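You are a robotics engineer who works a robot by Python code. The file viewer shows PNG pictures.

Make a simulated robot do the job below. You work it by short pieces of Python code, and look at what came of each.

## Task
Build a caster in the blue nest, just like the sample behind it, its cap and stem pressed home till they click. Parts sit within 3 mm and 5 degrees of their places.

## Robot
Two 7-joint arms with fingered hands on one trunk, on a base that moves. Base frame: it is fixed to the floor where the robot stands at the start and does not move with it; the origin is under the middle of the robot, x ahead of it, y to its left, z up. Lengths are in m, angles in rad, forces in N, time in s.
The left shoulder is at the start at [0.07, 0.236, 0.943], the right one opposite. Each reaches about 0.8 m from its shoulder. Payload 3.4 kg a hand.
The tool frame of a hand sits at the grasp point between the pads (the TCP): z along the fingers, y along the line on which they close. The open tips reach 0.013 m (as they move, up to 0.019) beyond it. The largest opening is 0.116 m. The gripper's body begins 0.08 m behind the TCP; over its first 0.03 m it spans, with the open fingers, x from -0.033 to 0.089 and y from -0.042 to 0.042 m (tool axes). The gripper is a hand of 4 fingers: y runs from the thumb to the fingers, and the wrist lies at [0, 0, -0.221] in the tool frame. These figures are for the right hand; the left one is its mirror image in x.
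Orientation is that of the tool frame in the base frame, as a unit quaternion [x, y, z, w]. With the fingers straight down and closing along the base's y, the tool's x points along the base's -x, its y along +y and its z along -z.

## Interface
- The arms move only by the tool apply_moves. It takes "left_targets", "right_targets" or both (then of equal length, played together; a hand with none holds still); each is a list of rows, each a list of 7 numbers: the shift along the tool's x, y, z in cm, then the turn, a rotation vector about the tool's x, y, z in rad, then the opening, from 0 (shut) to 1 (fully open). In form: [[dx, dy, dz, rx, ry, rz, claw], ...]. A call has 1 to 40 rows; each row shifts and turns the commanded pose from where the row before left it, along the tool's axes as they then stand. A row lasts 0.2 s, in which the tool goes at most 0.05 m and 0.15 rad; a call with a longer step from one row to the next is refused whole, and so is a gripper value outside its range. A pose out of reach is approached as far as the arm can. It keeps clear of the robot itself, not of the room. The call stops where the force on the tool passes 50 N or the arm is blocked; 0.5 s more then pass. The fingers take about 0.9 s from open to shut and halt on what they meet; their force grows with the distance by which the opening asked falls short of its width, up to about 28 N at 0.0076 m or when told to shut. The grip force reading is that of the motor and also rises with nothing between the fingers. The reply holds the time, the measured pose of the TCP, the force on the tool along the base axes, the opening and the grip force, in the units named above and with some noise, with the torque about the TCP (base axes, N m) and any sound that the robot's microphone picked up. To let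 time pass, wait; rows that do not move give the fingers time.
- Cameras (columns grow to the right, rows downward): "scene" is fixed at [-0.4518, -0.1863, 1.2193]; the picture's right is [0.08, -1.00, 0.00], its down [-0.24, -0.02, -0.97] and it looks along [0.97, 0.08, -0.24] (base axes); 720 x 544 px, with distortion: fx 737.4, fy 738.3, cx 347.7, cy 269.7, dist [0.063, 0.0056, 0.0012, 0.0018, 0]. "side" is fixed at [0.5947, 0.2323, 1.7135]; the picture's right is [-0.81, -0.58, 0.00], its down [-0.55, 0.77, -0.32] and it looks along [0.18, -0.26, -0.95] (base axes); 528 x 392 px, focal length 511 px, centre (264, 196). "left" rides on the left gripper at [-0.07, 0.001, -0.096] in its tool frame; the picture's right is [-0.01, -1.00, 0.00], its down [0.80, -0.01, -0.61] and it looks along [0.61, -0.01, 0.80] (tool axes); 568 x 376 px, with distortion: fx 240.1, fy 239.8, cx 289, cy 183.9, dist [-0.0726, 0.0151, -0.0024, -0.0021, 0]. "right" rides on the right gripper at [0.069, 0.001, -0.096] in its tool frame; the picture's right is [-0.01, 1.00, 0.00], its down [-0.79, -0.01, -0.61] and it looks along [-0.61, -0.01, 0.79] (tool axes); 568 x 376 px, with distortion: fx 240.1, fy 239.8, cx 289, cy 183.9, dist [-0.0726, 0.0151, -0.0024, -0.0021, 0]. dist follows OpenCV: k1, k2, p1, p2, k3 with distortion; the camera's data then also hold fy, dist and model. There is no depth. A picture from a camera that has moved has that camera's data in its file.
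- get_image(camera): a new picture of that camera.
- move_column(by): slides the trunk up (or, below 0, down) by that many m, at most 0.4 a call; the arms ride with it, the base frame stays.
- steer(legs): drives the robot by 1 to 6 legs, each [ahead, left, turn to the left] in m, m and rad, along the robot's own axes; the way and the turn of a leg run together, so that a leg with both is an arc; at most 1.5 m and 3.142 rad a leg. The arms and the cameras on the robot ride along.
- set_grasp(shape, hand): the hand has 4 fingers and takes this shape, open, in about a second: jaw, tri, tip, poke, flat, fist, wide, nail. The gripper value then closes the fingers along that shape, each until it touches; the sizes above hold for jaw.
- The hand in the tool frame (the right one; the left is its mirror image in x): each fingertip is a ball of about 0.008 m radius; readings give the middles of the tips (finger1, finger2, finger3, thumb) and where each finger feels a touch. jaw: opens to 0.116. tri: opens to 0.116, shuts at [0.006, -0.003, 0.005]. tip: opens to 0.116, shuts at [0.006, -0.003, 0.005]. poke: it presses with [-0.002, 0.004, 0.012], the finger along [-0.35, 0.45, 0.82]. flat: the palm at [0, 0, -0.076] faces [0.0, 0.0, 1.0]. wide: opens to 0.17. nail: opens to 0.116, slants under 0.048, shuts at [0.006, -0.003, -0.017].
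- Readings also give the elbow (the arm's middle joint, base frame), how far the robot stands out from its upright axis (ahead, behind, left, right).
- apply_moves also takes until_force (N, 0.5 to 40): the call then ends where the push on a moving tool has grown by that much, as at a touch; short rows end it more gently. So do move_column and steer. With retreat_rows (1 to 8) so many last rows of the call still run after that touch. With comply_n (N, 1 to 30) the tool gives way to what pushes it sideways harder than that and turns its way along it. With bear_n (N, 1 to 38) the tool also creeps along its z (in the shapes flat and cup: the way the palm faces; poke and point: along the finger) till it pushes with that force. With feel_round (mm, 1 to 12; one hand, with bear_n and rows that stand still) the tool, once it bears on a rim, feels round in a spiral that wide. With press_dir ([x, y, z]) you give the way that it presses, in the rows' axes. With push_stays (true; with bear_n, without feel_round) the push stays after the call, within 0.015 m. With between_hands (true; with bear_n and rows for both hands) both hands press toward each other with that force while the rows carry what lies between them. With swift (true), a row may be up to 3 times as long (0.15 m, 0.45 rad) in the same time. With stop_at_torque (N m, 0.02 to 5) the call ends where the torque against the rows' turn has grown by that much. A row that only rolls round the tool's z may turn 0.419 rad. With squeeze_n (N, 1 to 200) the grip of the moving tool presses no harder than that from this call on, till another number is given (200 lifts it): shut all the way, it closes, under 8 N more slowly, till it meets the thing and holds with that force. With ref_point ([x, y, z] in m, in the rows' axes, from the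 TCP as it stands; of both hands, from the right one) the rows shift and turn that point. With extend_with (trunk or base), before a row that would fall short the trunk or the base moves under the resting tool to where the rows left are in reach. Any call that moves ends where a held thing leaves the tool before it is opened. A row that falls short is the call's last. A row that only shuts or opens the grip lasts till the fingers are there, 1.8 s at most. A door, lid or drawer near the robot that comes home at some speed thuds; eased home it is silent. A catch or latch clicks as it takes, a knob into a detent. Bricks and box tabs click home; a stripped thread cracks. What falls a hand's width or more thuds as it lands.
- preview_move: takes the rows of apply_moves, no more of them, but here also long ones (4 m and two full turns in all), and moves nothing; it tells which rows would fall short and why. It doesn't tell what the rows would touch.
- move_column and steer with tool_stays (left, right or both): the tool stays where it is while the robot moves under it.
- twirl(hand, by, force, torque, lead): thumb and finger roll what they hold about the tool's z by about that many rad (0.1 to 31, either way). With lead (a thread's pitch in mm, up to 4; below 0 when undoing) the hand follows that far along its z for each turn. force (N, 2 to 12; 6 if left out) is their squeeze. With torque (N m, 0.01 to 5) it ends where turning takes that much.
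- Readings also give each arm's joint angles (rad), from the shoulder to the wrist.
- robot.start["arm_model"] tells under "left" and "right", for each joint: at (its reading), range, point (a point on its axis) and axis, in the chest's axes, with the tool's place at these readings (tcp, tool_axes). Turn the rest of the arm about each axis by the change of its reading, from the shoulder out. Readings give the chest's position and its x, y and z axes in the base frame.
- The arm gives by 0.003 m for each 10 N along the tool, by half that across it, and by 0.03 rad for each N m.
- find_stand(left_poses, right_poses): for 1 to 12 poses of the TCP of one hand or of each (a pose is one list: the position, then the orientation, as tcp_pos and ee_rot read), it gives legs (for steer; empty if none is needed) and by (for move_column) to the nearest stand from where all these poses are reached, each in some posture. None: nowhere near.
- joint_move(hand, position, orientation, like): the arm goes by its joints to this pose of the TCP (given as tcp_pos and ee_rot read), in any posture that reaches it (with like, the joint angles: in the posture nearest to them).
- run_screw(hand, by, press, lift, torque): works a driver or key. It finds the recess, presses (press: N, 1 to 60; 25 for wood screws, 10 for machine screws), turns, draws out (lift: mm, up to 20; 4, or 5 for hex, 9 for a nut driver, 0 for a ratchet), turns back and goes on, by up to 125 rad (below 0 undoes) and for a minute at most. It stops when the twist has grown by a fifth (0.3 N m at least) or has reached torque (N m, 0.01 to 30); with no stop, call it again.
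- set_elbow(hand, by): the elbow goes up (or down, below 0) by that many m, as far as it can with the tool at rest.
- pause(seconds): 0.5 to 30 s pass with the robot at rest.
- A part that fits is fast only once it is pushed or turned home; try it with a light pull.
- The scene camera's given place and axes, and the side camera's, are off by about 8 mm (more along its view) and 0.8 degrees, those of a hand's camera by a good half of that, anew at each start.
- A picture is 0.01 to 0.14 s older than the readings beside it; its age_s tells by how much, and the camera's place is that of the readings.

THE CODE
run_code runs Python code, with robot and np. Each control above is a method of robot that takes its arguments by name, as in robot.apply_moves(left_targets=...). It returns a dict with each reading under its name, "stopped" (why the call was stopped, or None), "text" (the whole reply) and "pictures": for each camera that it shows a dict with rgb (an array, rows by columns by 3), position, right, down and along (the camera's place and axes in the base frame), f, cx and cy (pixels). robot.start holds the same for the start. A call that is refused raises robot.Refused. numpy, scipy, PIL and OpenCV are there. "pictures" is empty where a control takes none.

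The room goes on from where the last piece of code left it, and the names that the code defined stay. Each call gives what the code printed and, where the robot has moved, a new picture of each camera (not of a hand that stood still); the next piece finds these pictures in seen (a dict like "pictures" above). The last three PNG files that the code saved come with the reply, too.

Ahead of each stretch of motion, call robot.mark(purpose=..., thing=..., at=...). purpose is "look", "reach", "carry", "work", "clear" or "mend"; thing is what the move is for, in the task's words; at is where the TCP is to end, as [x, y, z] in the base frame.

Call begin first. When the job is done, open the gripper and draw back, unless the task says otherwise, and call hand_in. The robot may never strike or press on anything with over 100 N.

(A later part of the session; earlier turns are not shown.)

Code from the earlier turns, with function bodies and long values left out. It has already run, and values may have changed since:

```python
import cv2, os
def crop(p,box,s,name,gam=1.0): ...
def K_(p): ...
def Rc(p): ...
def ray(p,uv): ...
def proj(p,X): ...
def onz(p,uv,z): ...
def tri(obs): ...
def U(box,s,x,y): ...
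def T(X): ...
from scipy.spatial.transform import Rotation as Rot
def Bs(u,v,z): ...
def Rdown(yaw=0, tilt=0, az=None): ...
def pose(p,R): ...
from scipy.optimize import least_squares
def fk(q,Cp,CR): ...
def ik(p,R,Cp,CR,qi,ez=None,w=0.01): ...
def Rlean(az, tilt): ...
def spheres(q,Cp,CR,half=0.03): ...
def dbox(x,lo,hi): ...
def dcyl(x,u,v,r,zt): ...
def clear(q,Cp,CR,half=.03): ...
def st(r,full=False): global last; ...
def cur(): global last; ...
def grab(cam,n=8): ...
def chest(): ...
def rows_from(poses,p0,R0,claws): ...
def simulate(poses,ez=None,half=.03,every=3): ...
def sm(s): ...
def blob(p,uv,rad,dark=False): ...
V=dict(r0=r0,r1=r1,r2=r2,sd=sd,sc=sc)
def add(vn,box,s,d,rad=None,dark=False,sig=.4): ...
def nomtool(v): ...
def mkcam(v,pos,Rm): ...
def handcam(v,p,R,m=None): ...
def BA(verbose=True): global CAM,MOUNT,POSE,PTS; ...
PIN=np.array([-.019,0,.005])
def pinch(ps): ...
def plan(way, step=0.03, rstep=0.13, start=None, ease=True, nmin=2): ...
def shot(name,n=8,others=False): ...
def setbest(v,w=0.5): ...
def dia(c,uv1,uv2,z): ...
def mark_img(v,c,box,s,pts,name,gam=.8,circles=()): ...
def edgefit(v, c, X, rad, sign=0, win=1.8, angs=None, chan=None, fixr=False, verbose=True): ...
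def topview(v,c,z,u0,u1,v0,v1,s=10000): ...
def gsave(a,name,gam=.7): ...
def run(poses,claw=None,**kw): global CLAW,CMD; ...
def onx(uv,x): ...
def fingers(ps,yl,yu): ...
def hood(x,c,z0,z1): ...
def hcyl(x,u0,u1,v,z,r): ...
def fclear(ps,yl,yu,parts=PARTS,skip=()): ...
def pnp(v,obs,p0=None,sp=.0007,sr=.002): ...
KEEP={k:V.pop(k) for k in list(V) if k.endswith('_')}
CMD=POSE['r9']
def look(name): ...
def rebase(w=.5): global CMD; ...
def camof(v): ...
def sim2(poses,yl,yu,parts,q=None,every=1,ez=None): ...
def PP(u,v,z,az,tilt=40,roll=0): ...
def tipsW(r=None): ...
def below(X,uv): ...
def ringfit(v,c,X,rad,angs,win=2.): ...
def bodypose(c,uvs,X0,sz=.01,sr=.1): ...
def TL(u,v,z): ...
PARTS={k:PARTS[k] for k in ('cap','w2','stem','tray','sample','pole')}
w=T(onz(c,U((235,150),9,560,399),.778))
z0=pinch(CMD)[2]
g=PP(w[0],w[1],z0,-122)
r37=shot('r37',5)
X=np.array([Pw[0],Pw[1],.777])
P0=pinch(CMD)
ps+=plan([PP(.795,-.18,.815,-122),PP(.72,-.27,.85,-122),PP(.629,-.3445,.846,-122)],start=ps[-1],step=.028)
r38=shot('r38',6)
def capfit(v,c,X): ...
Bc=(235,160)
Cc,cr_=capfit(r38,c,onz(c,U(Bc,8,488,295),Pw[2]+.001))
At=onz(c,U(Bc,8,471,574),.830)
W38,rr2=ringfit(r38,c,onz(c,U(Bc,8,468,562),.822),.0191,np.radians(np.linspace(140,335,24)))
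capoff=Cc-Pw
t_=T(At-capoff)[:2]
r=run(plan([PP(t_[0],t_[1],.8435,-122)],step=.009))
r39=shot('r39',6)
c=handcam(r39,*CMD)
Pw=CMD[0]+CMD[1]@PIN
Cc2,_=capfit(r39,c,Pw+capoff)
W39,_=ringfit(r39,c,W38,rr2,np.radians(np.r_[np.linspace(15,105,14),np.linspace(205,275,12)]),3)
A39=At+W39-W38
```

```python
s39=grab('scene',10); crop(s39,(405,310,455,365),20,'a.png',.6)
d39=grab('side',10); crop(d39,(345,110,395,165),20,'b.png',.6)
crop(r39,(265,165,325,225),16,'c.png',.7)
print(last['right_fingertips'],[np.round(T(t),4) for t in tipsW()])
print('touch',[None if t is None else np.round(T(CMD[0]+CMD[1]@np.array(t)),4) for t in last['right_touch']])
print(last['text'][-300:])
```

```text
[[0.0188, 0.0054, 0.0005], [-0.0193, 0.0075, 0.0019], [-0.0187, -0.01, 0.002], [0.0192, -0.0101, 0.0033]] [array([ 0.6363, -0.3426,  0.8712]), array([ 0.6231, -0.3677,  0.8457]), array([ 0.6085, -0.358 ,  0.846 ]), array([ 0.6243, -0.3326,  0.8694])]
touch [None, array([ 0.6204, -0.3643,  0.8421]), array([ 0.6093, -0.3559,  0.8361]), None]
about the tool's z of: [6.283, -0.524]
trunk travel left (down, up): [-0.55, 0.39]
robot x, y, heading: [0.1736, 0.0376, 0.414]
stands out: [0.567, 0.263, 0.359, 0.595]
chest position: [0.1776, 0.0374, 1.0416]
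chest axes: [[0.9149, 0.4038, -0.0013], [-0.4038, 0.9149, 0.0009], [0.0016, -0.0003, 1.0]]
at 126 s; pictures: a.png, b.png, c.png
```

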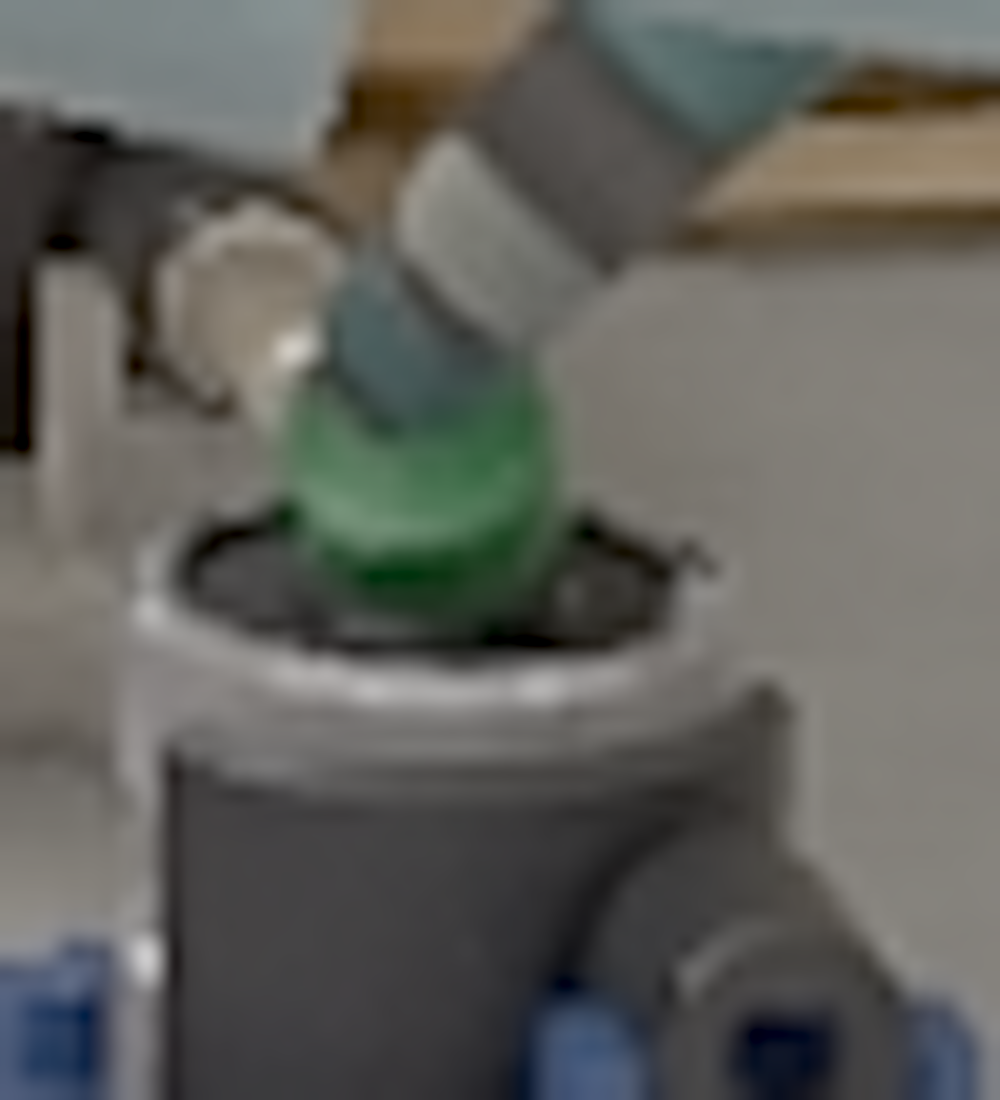

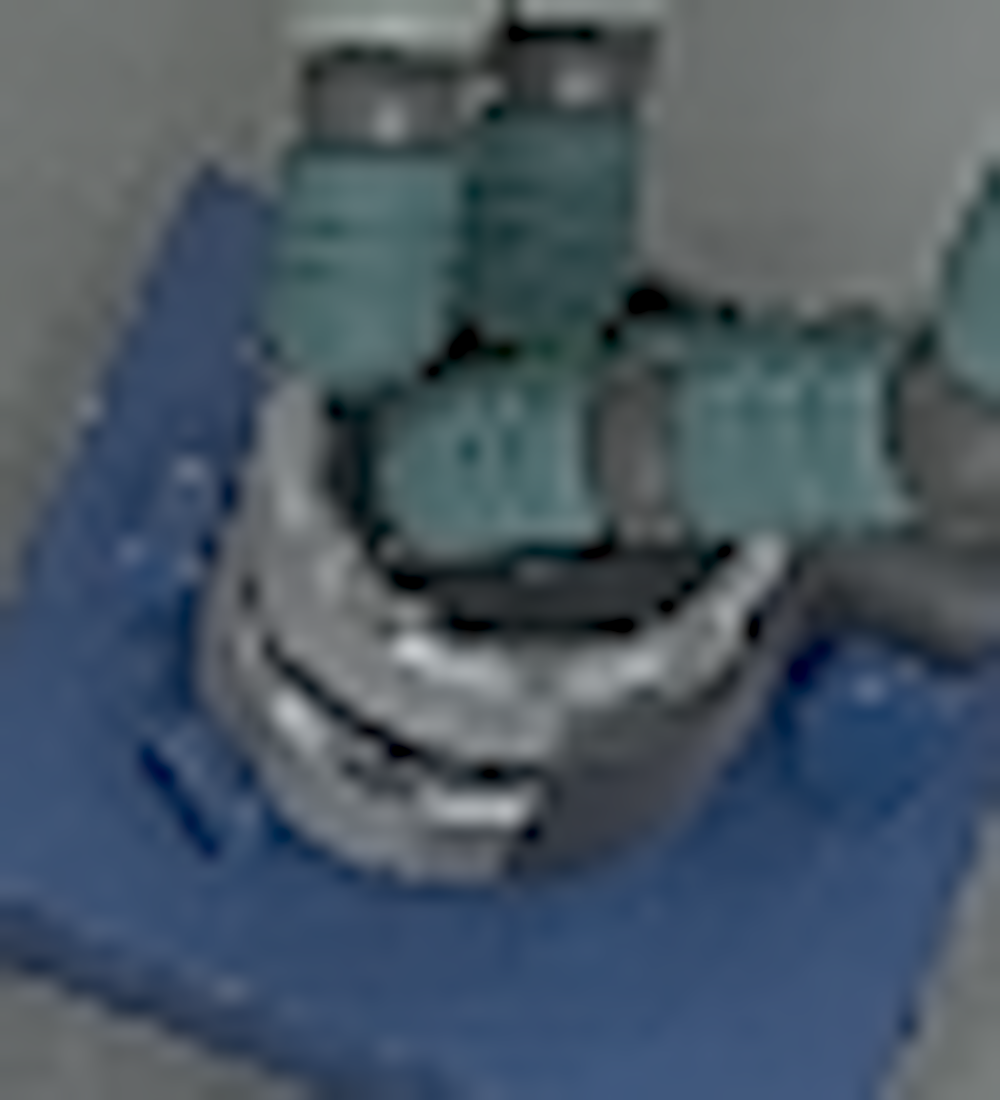

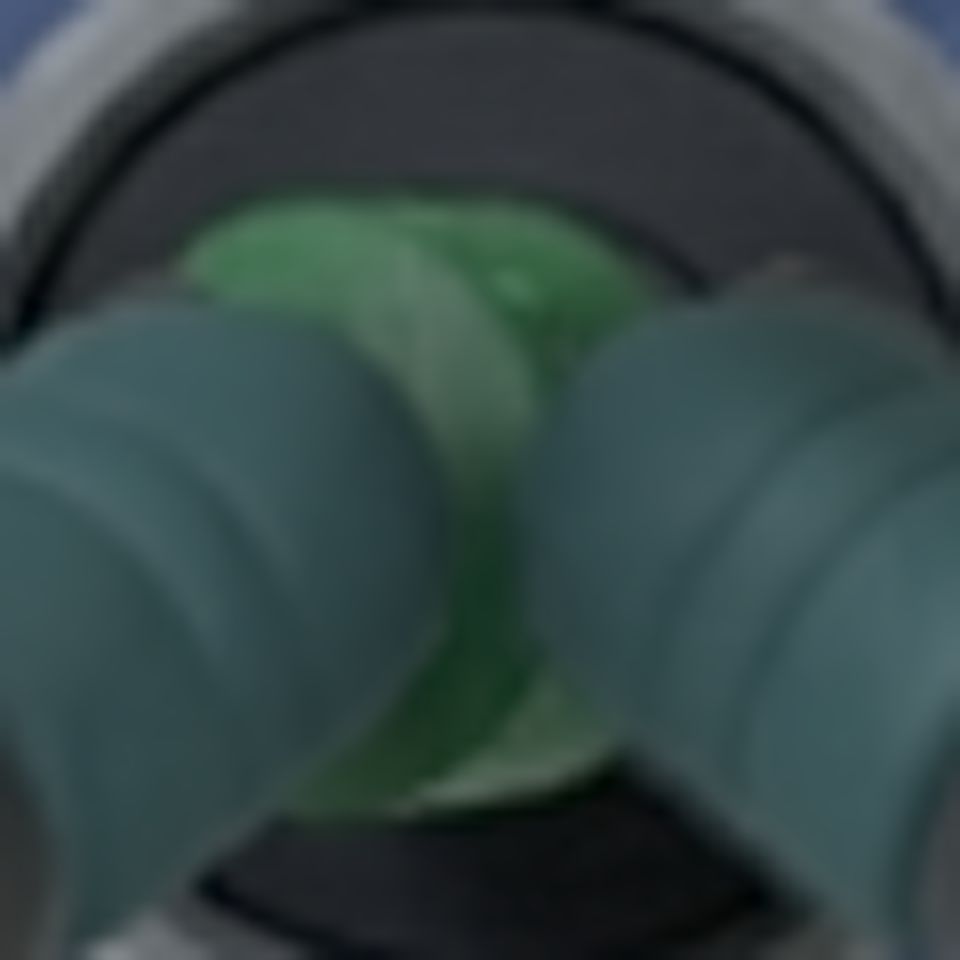

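```python
def cappts(x,h):
    R=Rot.from_rotvec([x[3],x[4],0]).as_matrix(); a=np.linspace(0,2*np.pi,60,endpoint=False); ring=np.c_[np.cos(a),np.sin(a),0*a]
    L=[ring*.011,ring*.011+[0,0,h-.0012],ring*.0098+[0,0,h]]
    return [x[:3]+l@R.T for l in L],R
def sdist(poly,pts): 
    hull=cv2.convexHull(poly.astype(np.float32)); return np.array([cv2.pointPolygonTest(hull,(float(p[0]),float(p[1])),True) for p in pts])
Bh=(265,165); Bs_=(405,310)
silH=[U(Bh,16,*p) for p in [(190,258),(250,212),(320,196),(420,198),(500,203),(600,250),(650,295),(615,748),(560,788),(480,810),(380,820),(290,812)]]
edgeH=[U(Bh,16,*p) for p in [(430,245),(490,305),(535,410),(535,665),(470,765)]]
silS=[U(Bs_,20,*p) for p in [(283,465),(562,450),(430,622),(535,360),(305,385),(330,585),(530,575)]]
edgeS=[U(Bs_,20,*p) for p in [(410,545),(320,510),(510,505)]]
csc=CAM['sc']
# tie the fixed camera to this picture by the axle's earlier tip position
offS=proj(csc,A39+[0,0,.0006])[0]-U((385,310),10,412,243)
for h in (.011,.012,.013):
    def f(x):
        L,R=cappts(x,h); P=np.vstack(L)
        return np.r_[sdist(proj(c,P),silH)/.4,sdist(proj(c,L[1]),edgeH)/.7,sdist(proj(csc,P)-offS,silS)/.3,sdist(proj(csc,L[1])-offS,edgeS)/.5]
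    ax=np.cross([0,0,1],Bs(np.cos(np.radians(148)),np.sin(np.radians(148)),0))*.65
    s=least_squares(f,np.r_[A39,ax[:2]],x_scale=[.001]*3+[.05]*2,diff_step=None,jac=lambda x:np.array([(f(x+d)-f(x-d))/(2*np.abs(d).max()) for d in np.diag([1e-4]*3+[5e-3]*2)]).T,loss='soft_l1')
    L,R=cappts(s.x,h); n=T(R[:,2])
    print(h,'bottom centre rel axle tip',T(s.x[:3]-A39)*1000,'tilt',np.degrees(np.arccos(n[2])),'az',np.degrees(np.arctan2(n[1],n[0])),'low',L[0][:,2].min(),'high',np.vstack(L)[:,2].max(),'cost',s.cost)
```

```text
0.011 bottom centre rel axle tip [-0.8911 -0.1938 -0.2312] tilt 39.17687609198543 az 151.2134869486599 low 0.8228207741362352 high 0.8444860817794309 cost 7.704585624550461
0.012 bottom centre rel axle tip [-0.8263 -0.2544 -0.763 ] tilt 37.09245970447144 az 151.44826679368217 low 0.8226041258684624 high 0.8447182054269257 cost 9.56676047932433
0.013 bottom centre rel axle tip [-0.7213 -0.3252 -1.2449] tilt 35.43140336151389 az 151.48532258374556 low 0.8223793714212714 high 0.8450277581976156 cost 12.95915135688586
at 126 s; pictures: none, as the robot has not moved
```

```python
P0=pinch(CMD); dy=np.array([np.cos(np.radians(-29)),np.sin(np.radians(-29))])
def CP(s,dz): return PP(P0[0]+dy[0]*s,P0[1]+dy[1]*s,P0[2]+dz,-122)
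robot.mark(purpose='mend',thing='cap',at=[float(x) for x in CP(.0075,.003)[0]])
r=run([CP(.001,.0009),CP(.002,.0015),CP(.003,.002),CP(.004,.0023)],until_force=4)
def capshots(name):
    v=shot(name,5); KEEP[name]=V.pop(name); s=grab('scene',6)
    crop(s,(405,310,455,365),16,'a.png',.6); crop(v,(235,140,355,260),8,'b.png',.6)
    print('tips',[np.round(T(t),4) for t in tipsW()][1:3],'touch',[None if t is None else np.round(T(CMD[0]+CMD[1]@np.array(t)),4) for t in last.get('right_touch',[])])
    return v,s
r40,s40=capshots('r40')
```

```text
t 127.6 stopped None tcpT [ 0.6273 -0.3546  0.8616] F [-0.2, 0.0, -0.5] M [0.0, 0.0, -0.04] w 0.0129 5.1
 q [1.941, 2.103, -1.819, 1.997, -1.159, 1.276, -2.512] elbowT [ 0.248 -0.48   0.992] chest [0.178, 0.0373, 1.0415]
 pinch cmd [ 0.6214 -0.3638  0.8458] meas [ 0.6213 -0.3643  0.8456] rot err [0.     0.0006 0.0038]
tips [array([ 0.6266, -0.3696,  0.848 ]), array([ 0.6121, -0.3616,  0.8482])] touch []
at 128 s; pictures: scene, right, side, a.png, b.png
```

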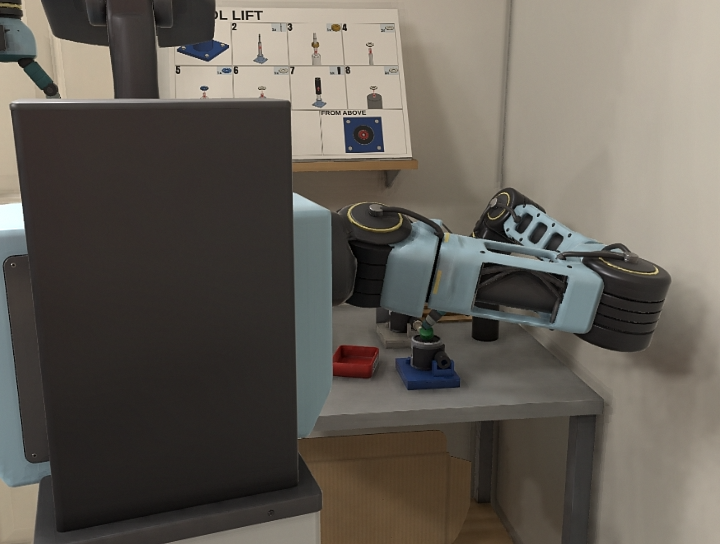

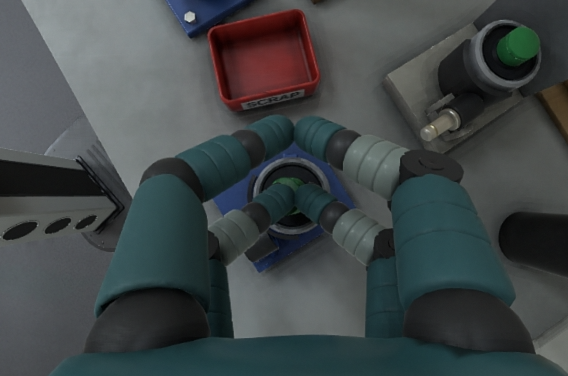

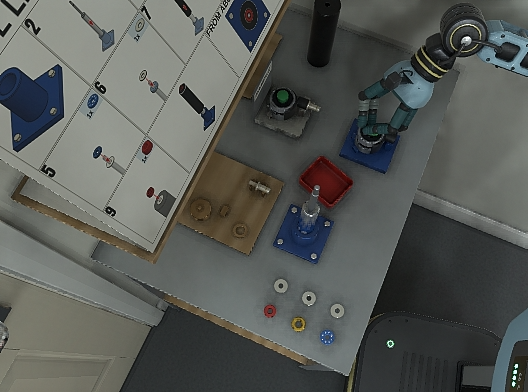

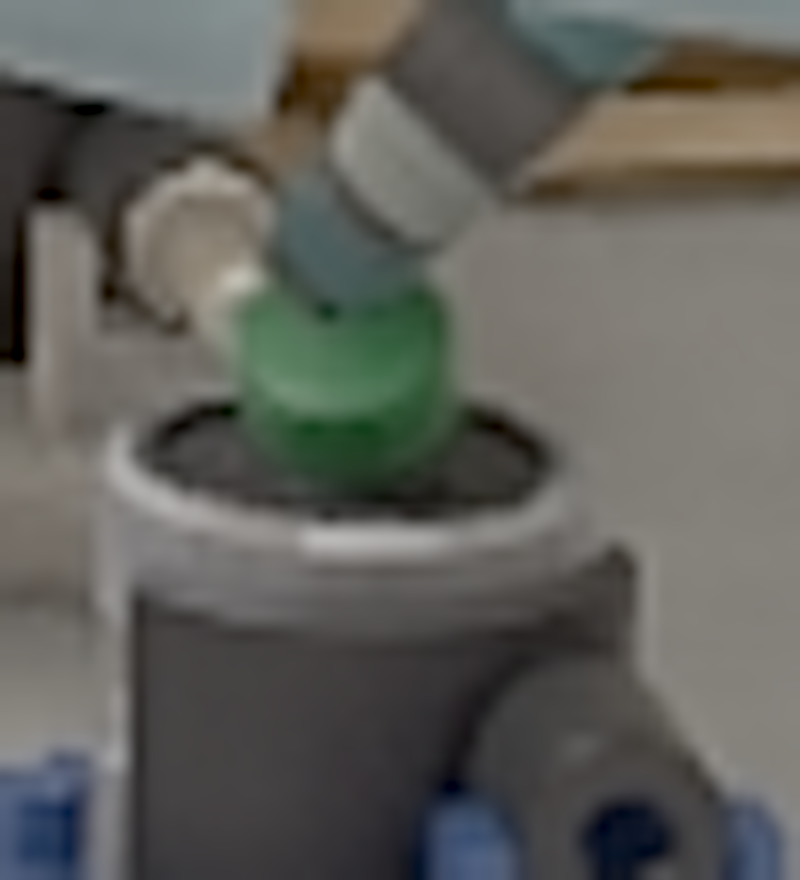

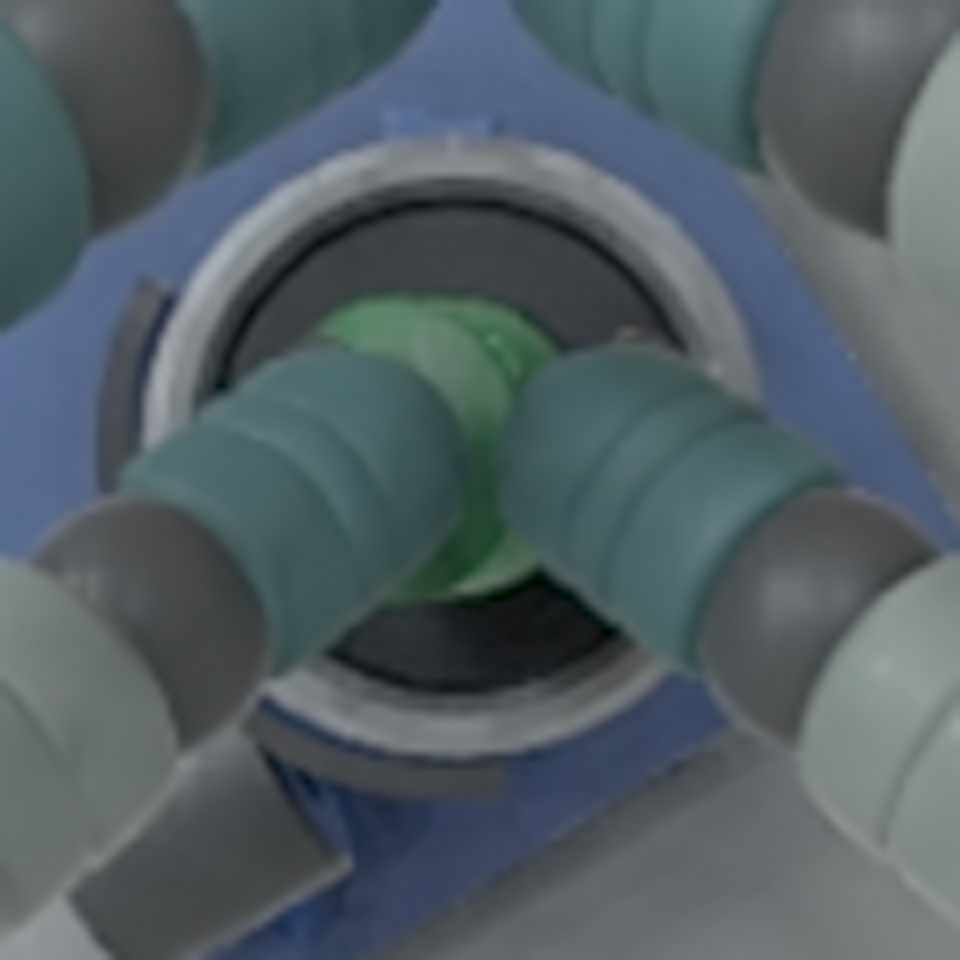

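```python
r=run([CP(.005,.0022),CP(.006,.0021),CP(.007,.002),CP(.0082,.0018)],until_force=4)
r41,s41=capshots('r41')
```

```text
t 129.8 stopped None tcpT [ 0.6313 -0.3564  0.8619] F [-1.6, 1.3, 0.5] M [0.01, 0.04, -0.03] w 0.0091 0.1
 q [1.941, 2.089, -1.822, 1.979, -1.155, 1.276, -2.517] elbowT [ 0.255 -0.483  0.996] chest [0.1777, 0.0374, 1.0416]
 pinch cmd [ 0.6251 -0.3658  0.8453] meas [ 0.6253 -0.366   0.8459] rot err [-0.0014  0.0005  0.0006]
  right_touch [None, None, [-0.0229, -0.0143, 0.0139], None]
tips [array([ 0.635 , -0.372 ,  0.8452]), array([ 0.6143, -0.3594,  0.8451])] touch [None, None, array([ 0.6144, -0.3559,  0.836 ]), None]
at 130 s; pictures: scene, right, side, a.png, b.png
```

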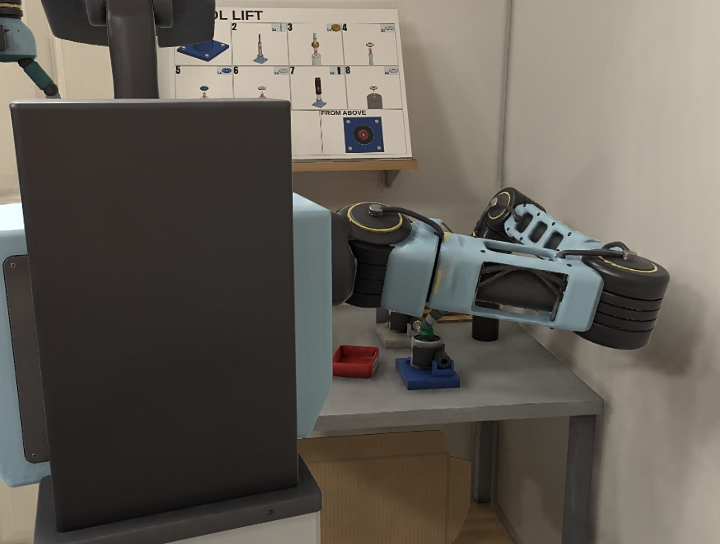

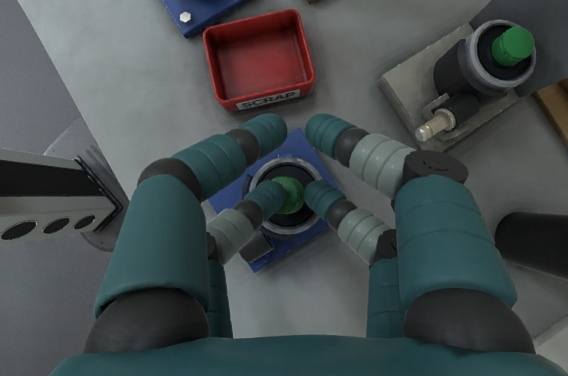

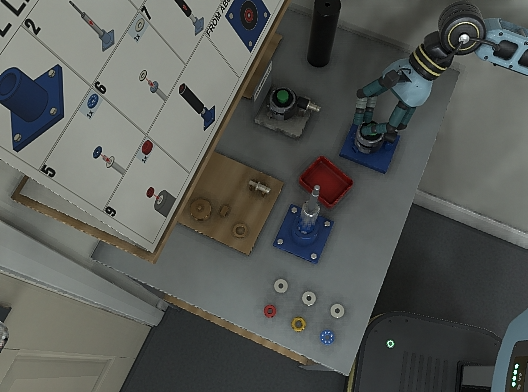

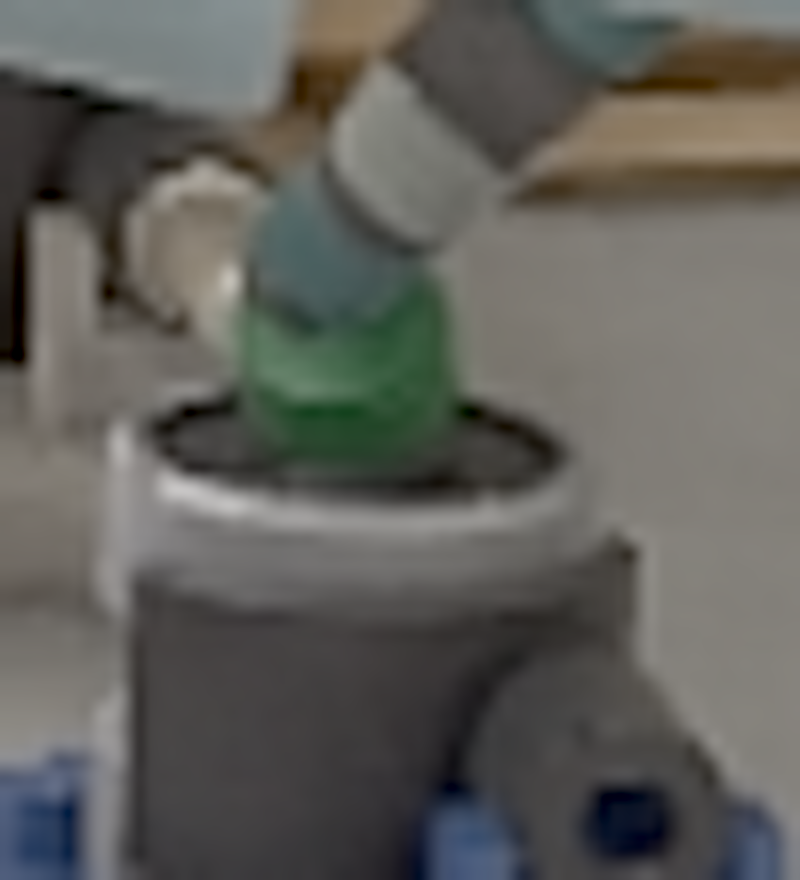

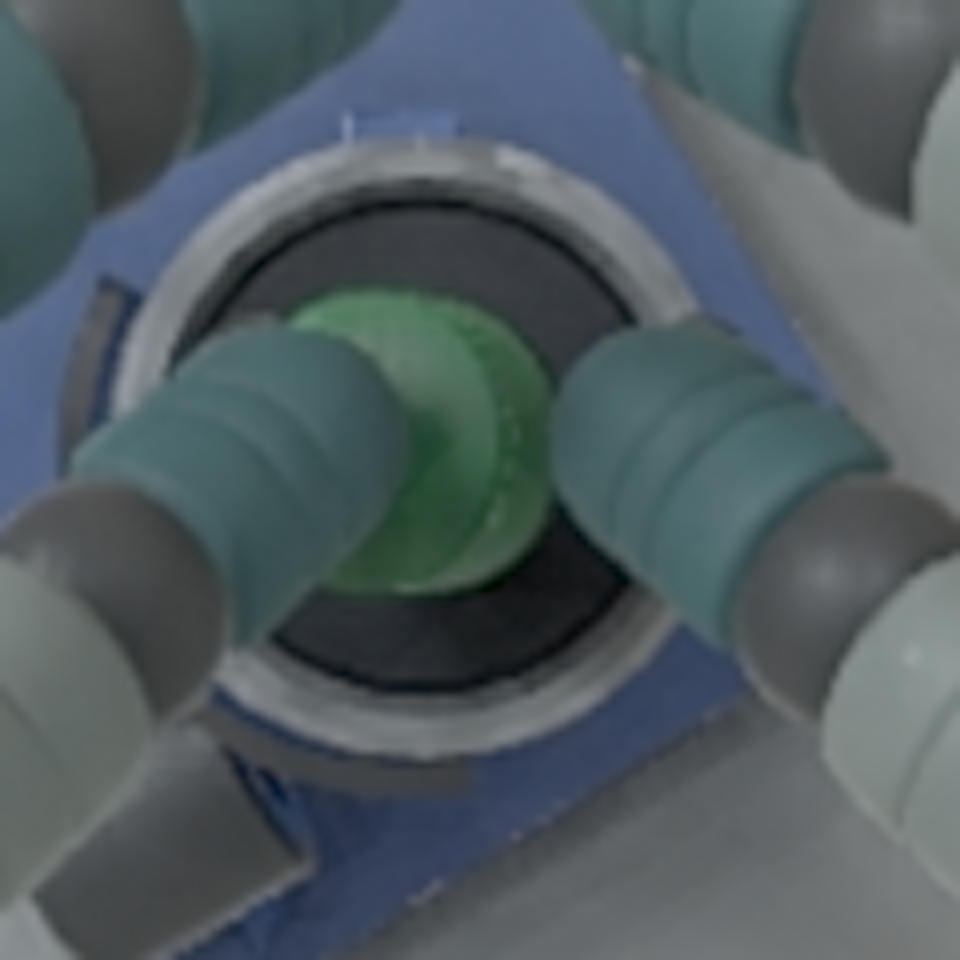

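```python
r=run([CP(.0082,.004),CP(.0095,.0068),CP(.012,.008)])
r42,s42=capshots('r42')
```

```text
t 130.8 stopped None tcpT [ 0.6347 -0.3577  0.8675] F [0.2, -0.4, -0.3] M [-0.01, -0.02, 0.02] w 0.0082 0.1
 q [1.943, 2.073, -1.806, 1.962, -1.147, 1.29, -2.512] elbowT [ 0.256 -0.485  0.997] chest [0.178, 0.0372, 1.0416]
 pinch cmd [ 0.6284 -0.3676  0.8515] meas [ 0.6287 -0.3673  0.8514] rot err [0.0017 0.0026 0.0017]
tips [array([ 0.6383, -0.3738,  0.8514]), array([ 0.618 , -0.3614,  0.8505])] touch []
at 131 s; pictures: scene, right, side, a.png, b.png
```

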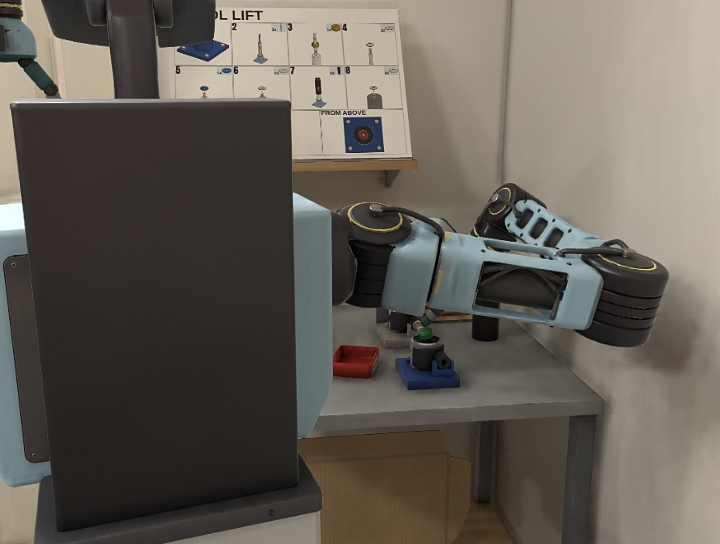

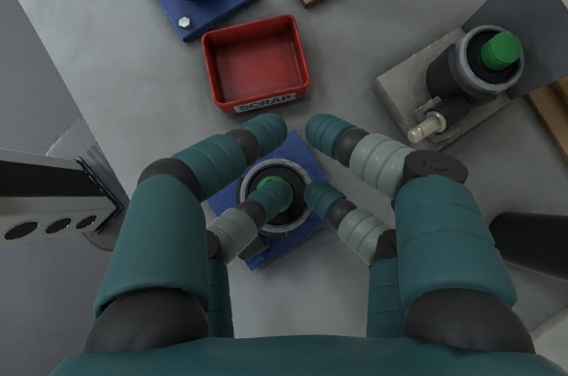

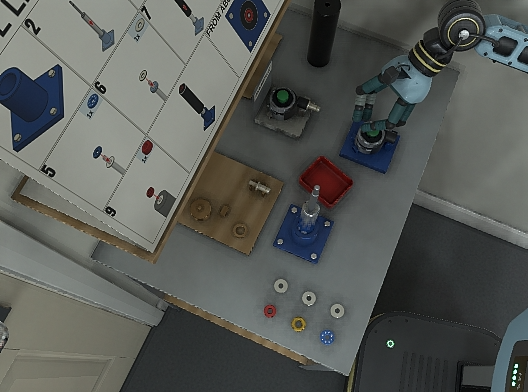

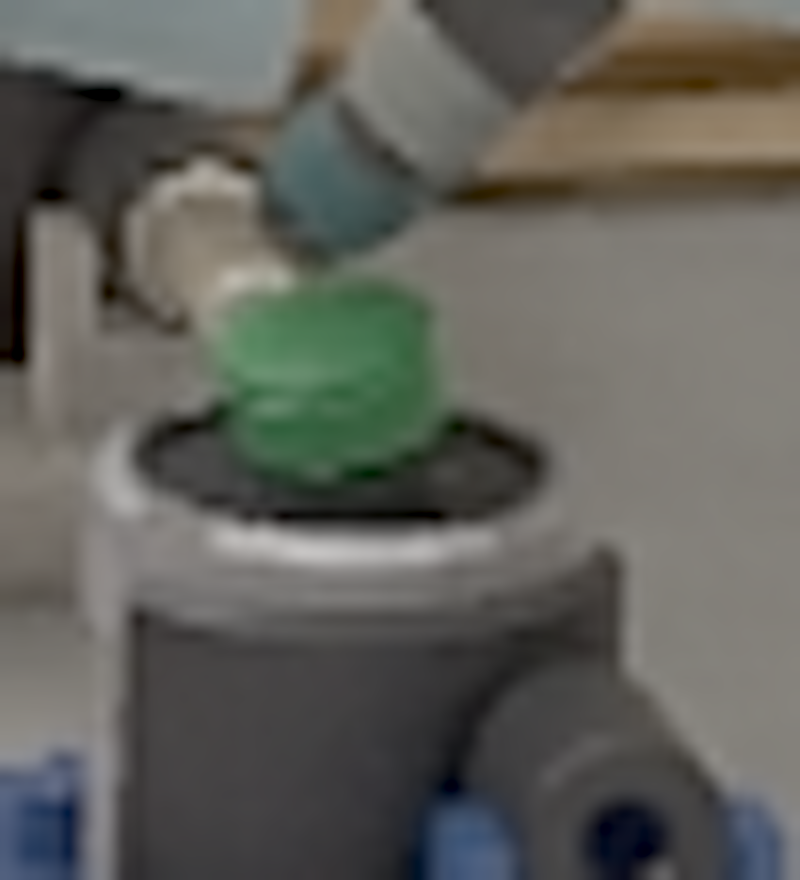

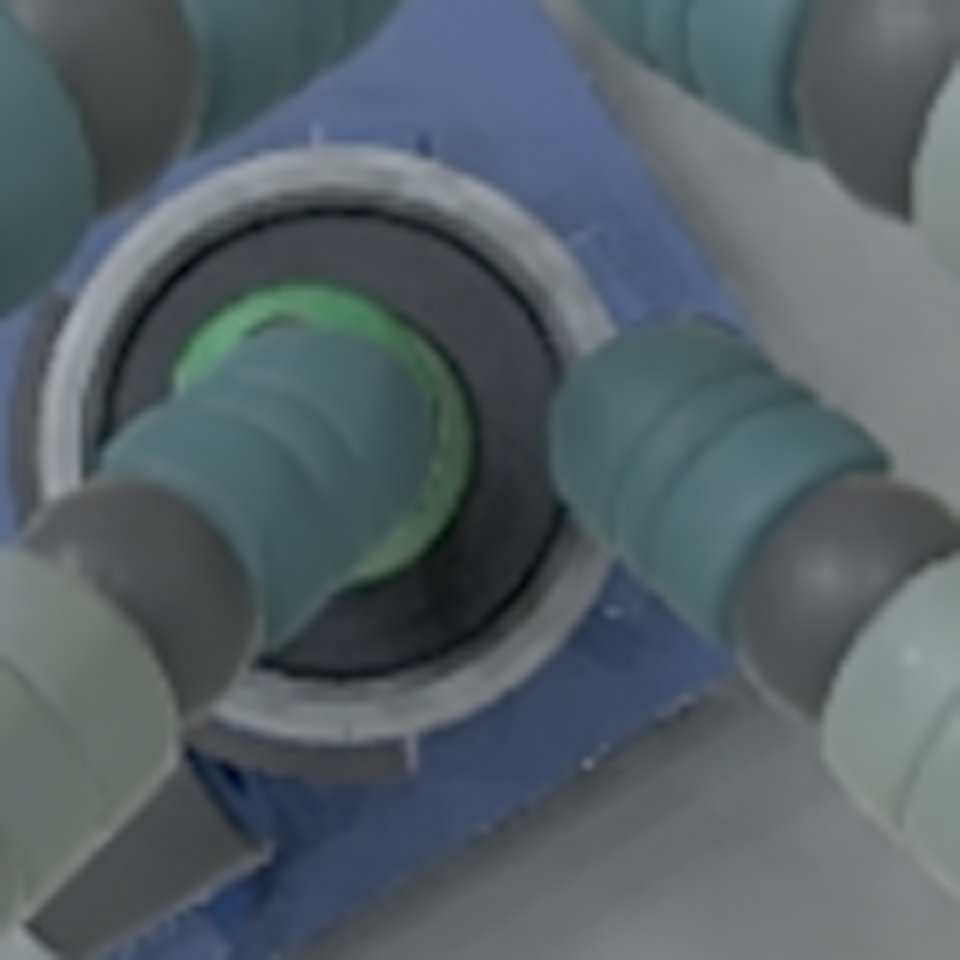

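```python
from scipy.ndimage import map_coordinates
def greensil(v,box,thr=None):
    a=v['f32'][box[1]:box[3],box[0]:box[2]]; s=8
    a=cv2.resize(a,None,fx=s,fy=s,interpolation=cv2.INTER_CUBIC); g=(a[...,1]-np.maximum(a[...,0],a[...,2]))/(a[...,1]+15)
    m=(g>(thr or .5*np.percentile(g[g>.05],70))).astype(np.uint8); cs_,_=cv2.findContours(m,cv2.RETR_EXTERNAL,cv2.CHAIN_APPROX_NONE)
    P=np.vstack([k[:,0] for k in cs_ if len(k)>60]); H_=cv2.convexHull(P)[:,0]
    return np.array([U(box,s,*p) for p in H_])
def fitcap(c,silH,edgeH,silS,edgeS,A,h=.0115,x0=None):
    def f(x):
        L,R=cappts(x,h); P=np.vstack(L); r=[sdist(proj(c,P),silH)/.4,sdist(proj(csc,P)-offS,silS)/.3]
        if edgeH: r.append(sdist(proj(c,L[1]),edgeH)/.7)
        if edgeS: r.append(sdist(proj(csc,L[1])-offS,edgeS)/.5)
        return np.concatenate(r)
    s=least_squares(f,np.r_[A,-.1,-.1] if x0 is None else x0,x_scale=[.001]*3+[.05]*2,jac=lambda x:np.array([(f(x+d)-f(x-d))/(2*np.abs(d).max()) for d in np.diag([1e-4]*3+[5e-3]*2)]).T,loss='soft_l1')
    L,R=cappts(s.x,h); n=T(R[:,2])
    print('bottom rel axle tip',T(s.x[:3]-A)*1000,'tilt',np.degrees(np.arccos(n[2])),'az',np.degrees(np.arctan2(n[1],n[0])),'top centre',T(s.x[:3]+R[:,2]*h),'cost',s.cost); return s.x
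c=handcam(r42,*CMD); B8=(235,140)
W42,_=ringfit(r42,c,W38,rr2,np.radians(np.r_[np.linspace(0,135,18),np.linspace(225,300,12)]),3); A42=At+W42-W38; print('axle',T(A42))
silH=[U(B8,8,*p) for p in [(174,385),(200,330),(250,292),(310,283),(370,298),(430,345),(465,400),(473,450),(455,515),(410,562),(365,583)]]
edgeH=[U(B8,8,*p) for p in [(425,380),(445,430),(430,495),(400,535)]]
silS=[U(Bs_,16,*p) for p in [(215,345),(240,305),(350,277),(420,290),(443,400),(410,450),(320,478),(245,455),(225,400)]]
edgeS=[U(Bs_,16,*p) for p in [(290,402),(370,385)]]
xc=fitcap(c,silH,edgeH,silS,edgeS,A42)
NAIL=np.array([-.0229,-.0143,.0139]); print('nail',T(CMD[0]+CMD[1]@NAIL))
```

```text
ring [ 0.6183 -0.3611  0.822 ] 0.01924 0.08
axle [ 0.6185 -0.3613  0.83  ]
bottom rel axle tip [ 0.0182 -0.4293 -2.9225] tilt 15.616634848654407 az 116.78034523932214 top centre [ 0.6171 -0.359   0.8382] cost 9.09863431818891
nail [ 0.6177 -0.3577  0.8422]
at 131 s; pictures: none, as the robot has not moved
```

```python
import inspect
v,s=capshots('c60')
crop(s,(365,290,475,400),8,'c.png',.7)
print(P0,dy,NAIL)
print(T(CMD[0]+CMD[1]@np.array(NAIL)))
print('tool axes table',[np.round(T(CMD[1][:,i]),3) for i in range(3)])
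```

```text
tips [array([ 0.6383, -0.3738,  0.8514]), array([ 0.618 , -0.3614,  0.8505])] touch []
[ 0.6179 -0.3618  0.8435] [ 0.8746 -0.4848] [-0.0229 -0.0143  0.0139]
[ 0.6177 -0.3577  0.8422]
tool axes table [array([0.406, 0.65 , 0.643]), array([ 0.848, -0.53 , -0.   ]), array([ 0.341,  0.545, -0.766])]
at 131 s; pictures: a.png, b.png, c.png
```

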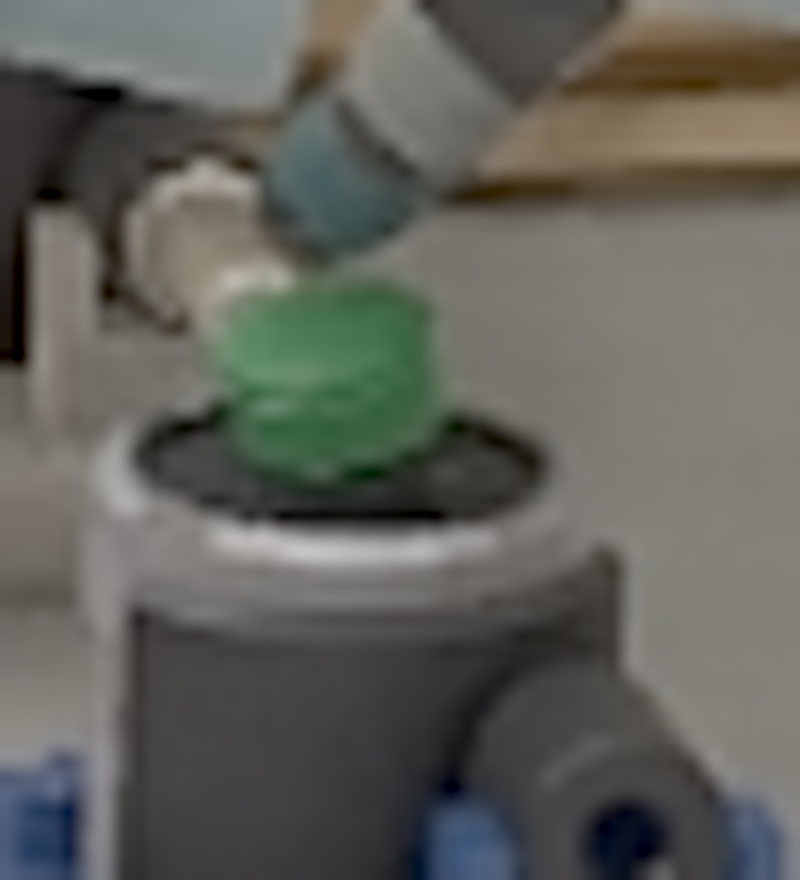

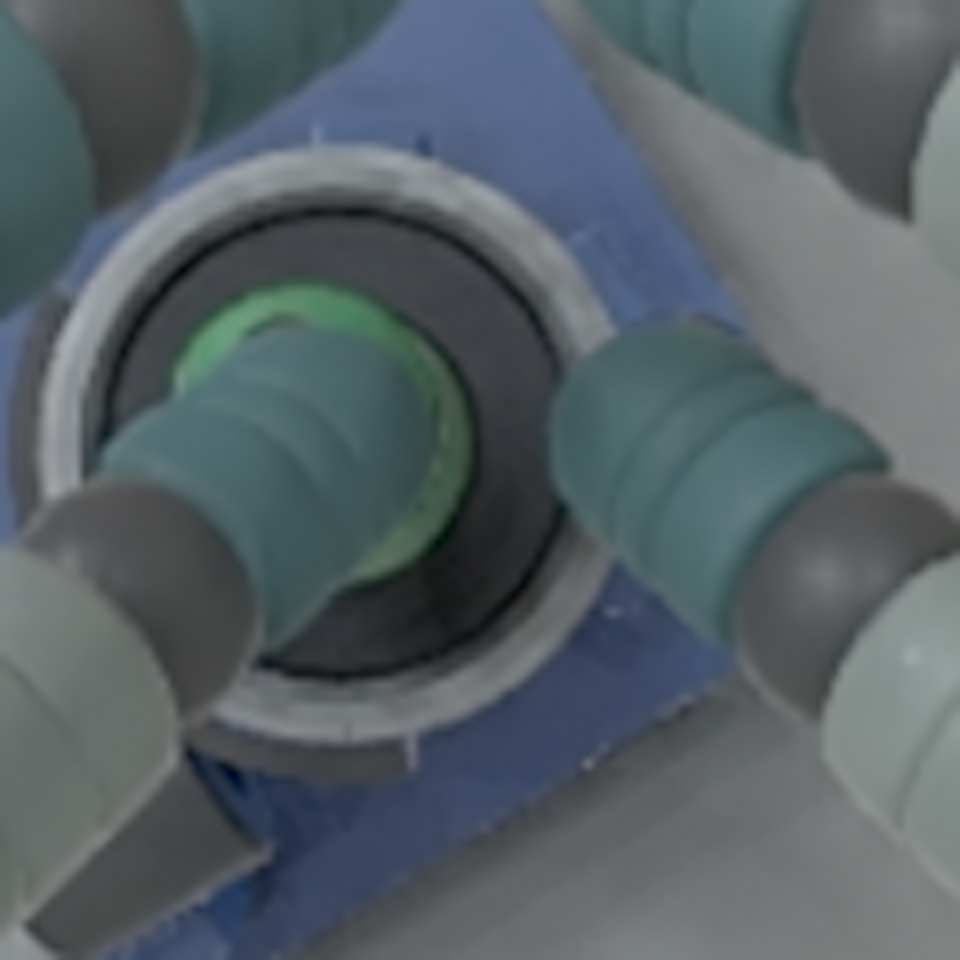

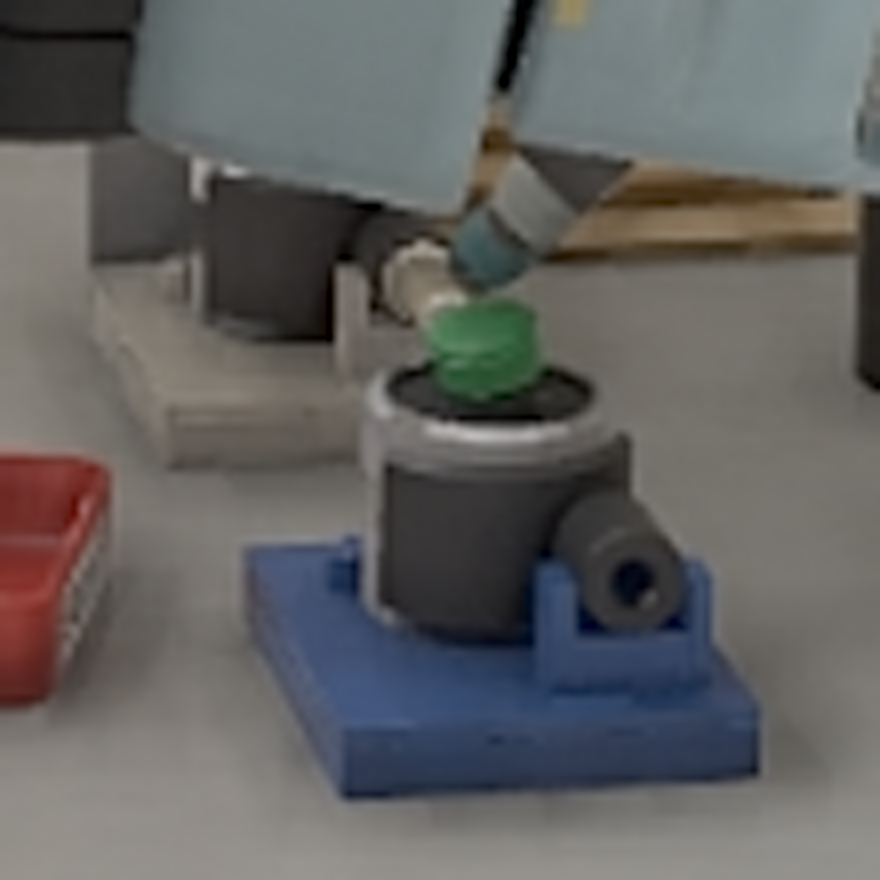

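```python
def NP(u,v,z):
    R=CMD[1]; return (Bs(u,v,z)-R@np.array(NAIL),R)
nail=lambda: T(CMD[0]+CMD[1]@np.array(NAIL))
tg=NP(.6197,-.3637,.8385)
robot.mark(purpose='work',thing='cap',at=[float(x) for x in tg[0]])
ps=[NP(.6186,-.3605,.8430),NP(.6197,-.3637,.8428),NP(.6197,-.3637,.8412),NP(.6197,-.3637,.8398),NP(.6197,-.3637,.8385)]
r=run(ps,until_force=3,squeeze_n=200)
print(nail()); v,s=capshots('c61')
```

```text
t 132.2 stopped None tcpT [ 0.6367 -0.3646  0.864 ] F [0.3, -1.2, 0.5] M [-0.01, 0.02, 0.0] w 0.0083 0.1
 q [1.937, 2.068, -1.815, 1.937, -1.141, 1.286, -2.534] elbowT [ 0.256 -0.484  0.997] chest [0.1781, 0.0372, 1.0416]
 pinch cmd [ 0.6304 -0.3736  0.8478] meas [ 0.6307 -0.3742  0.8479] rot err [0.0013 0.     0.0008]
[ 0.6197 -0.3637  0.8385]
tips [array([ 0.6403, -0.3798,  0.8477]), array([ 0.62  , -0.3674,  0.8469])] touch []
at 132 s; pictures: scene, right, side, a.png, b.png
```

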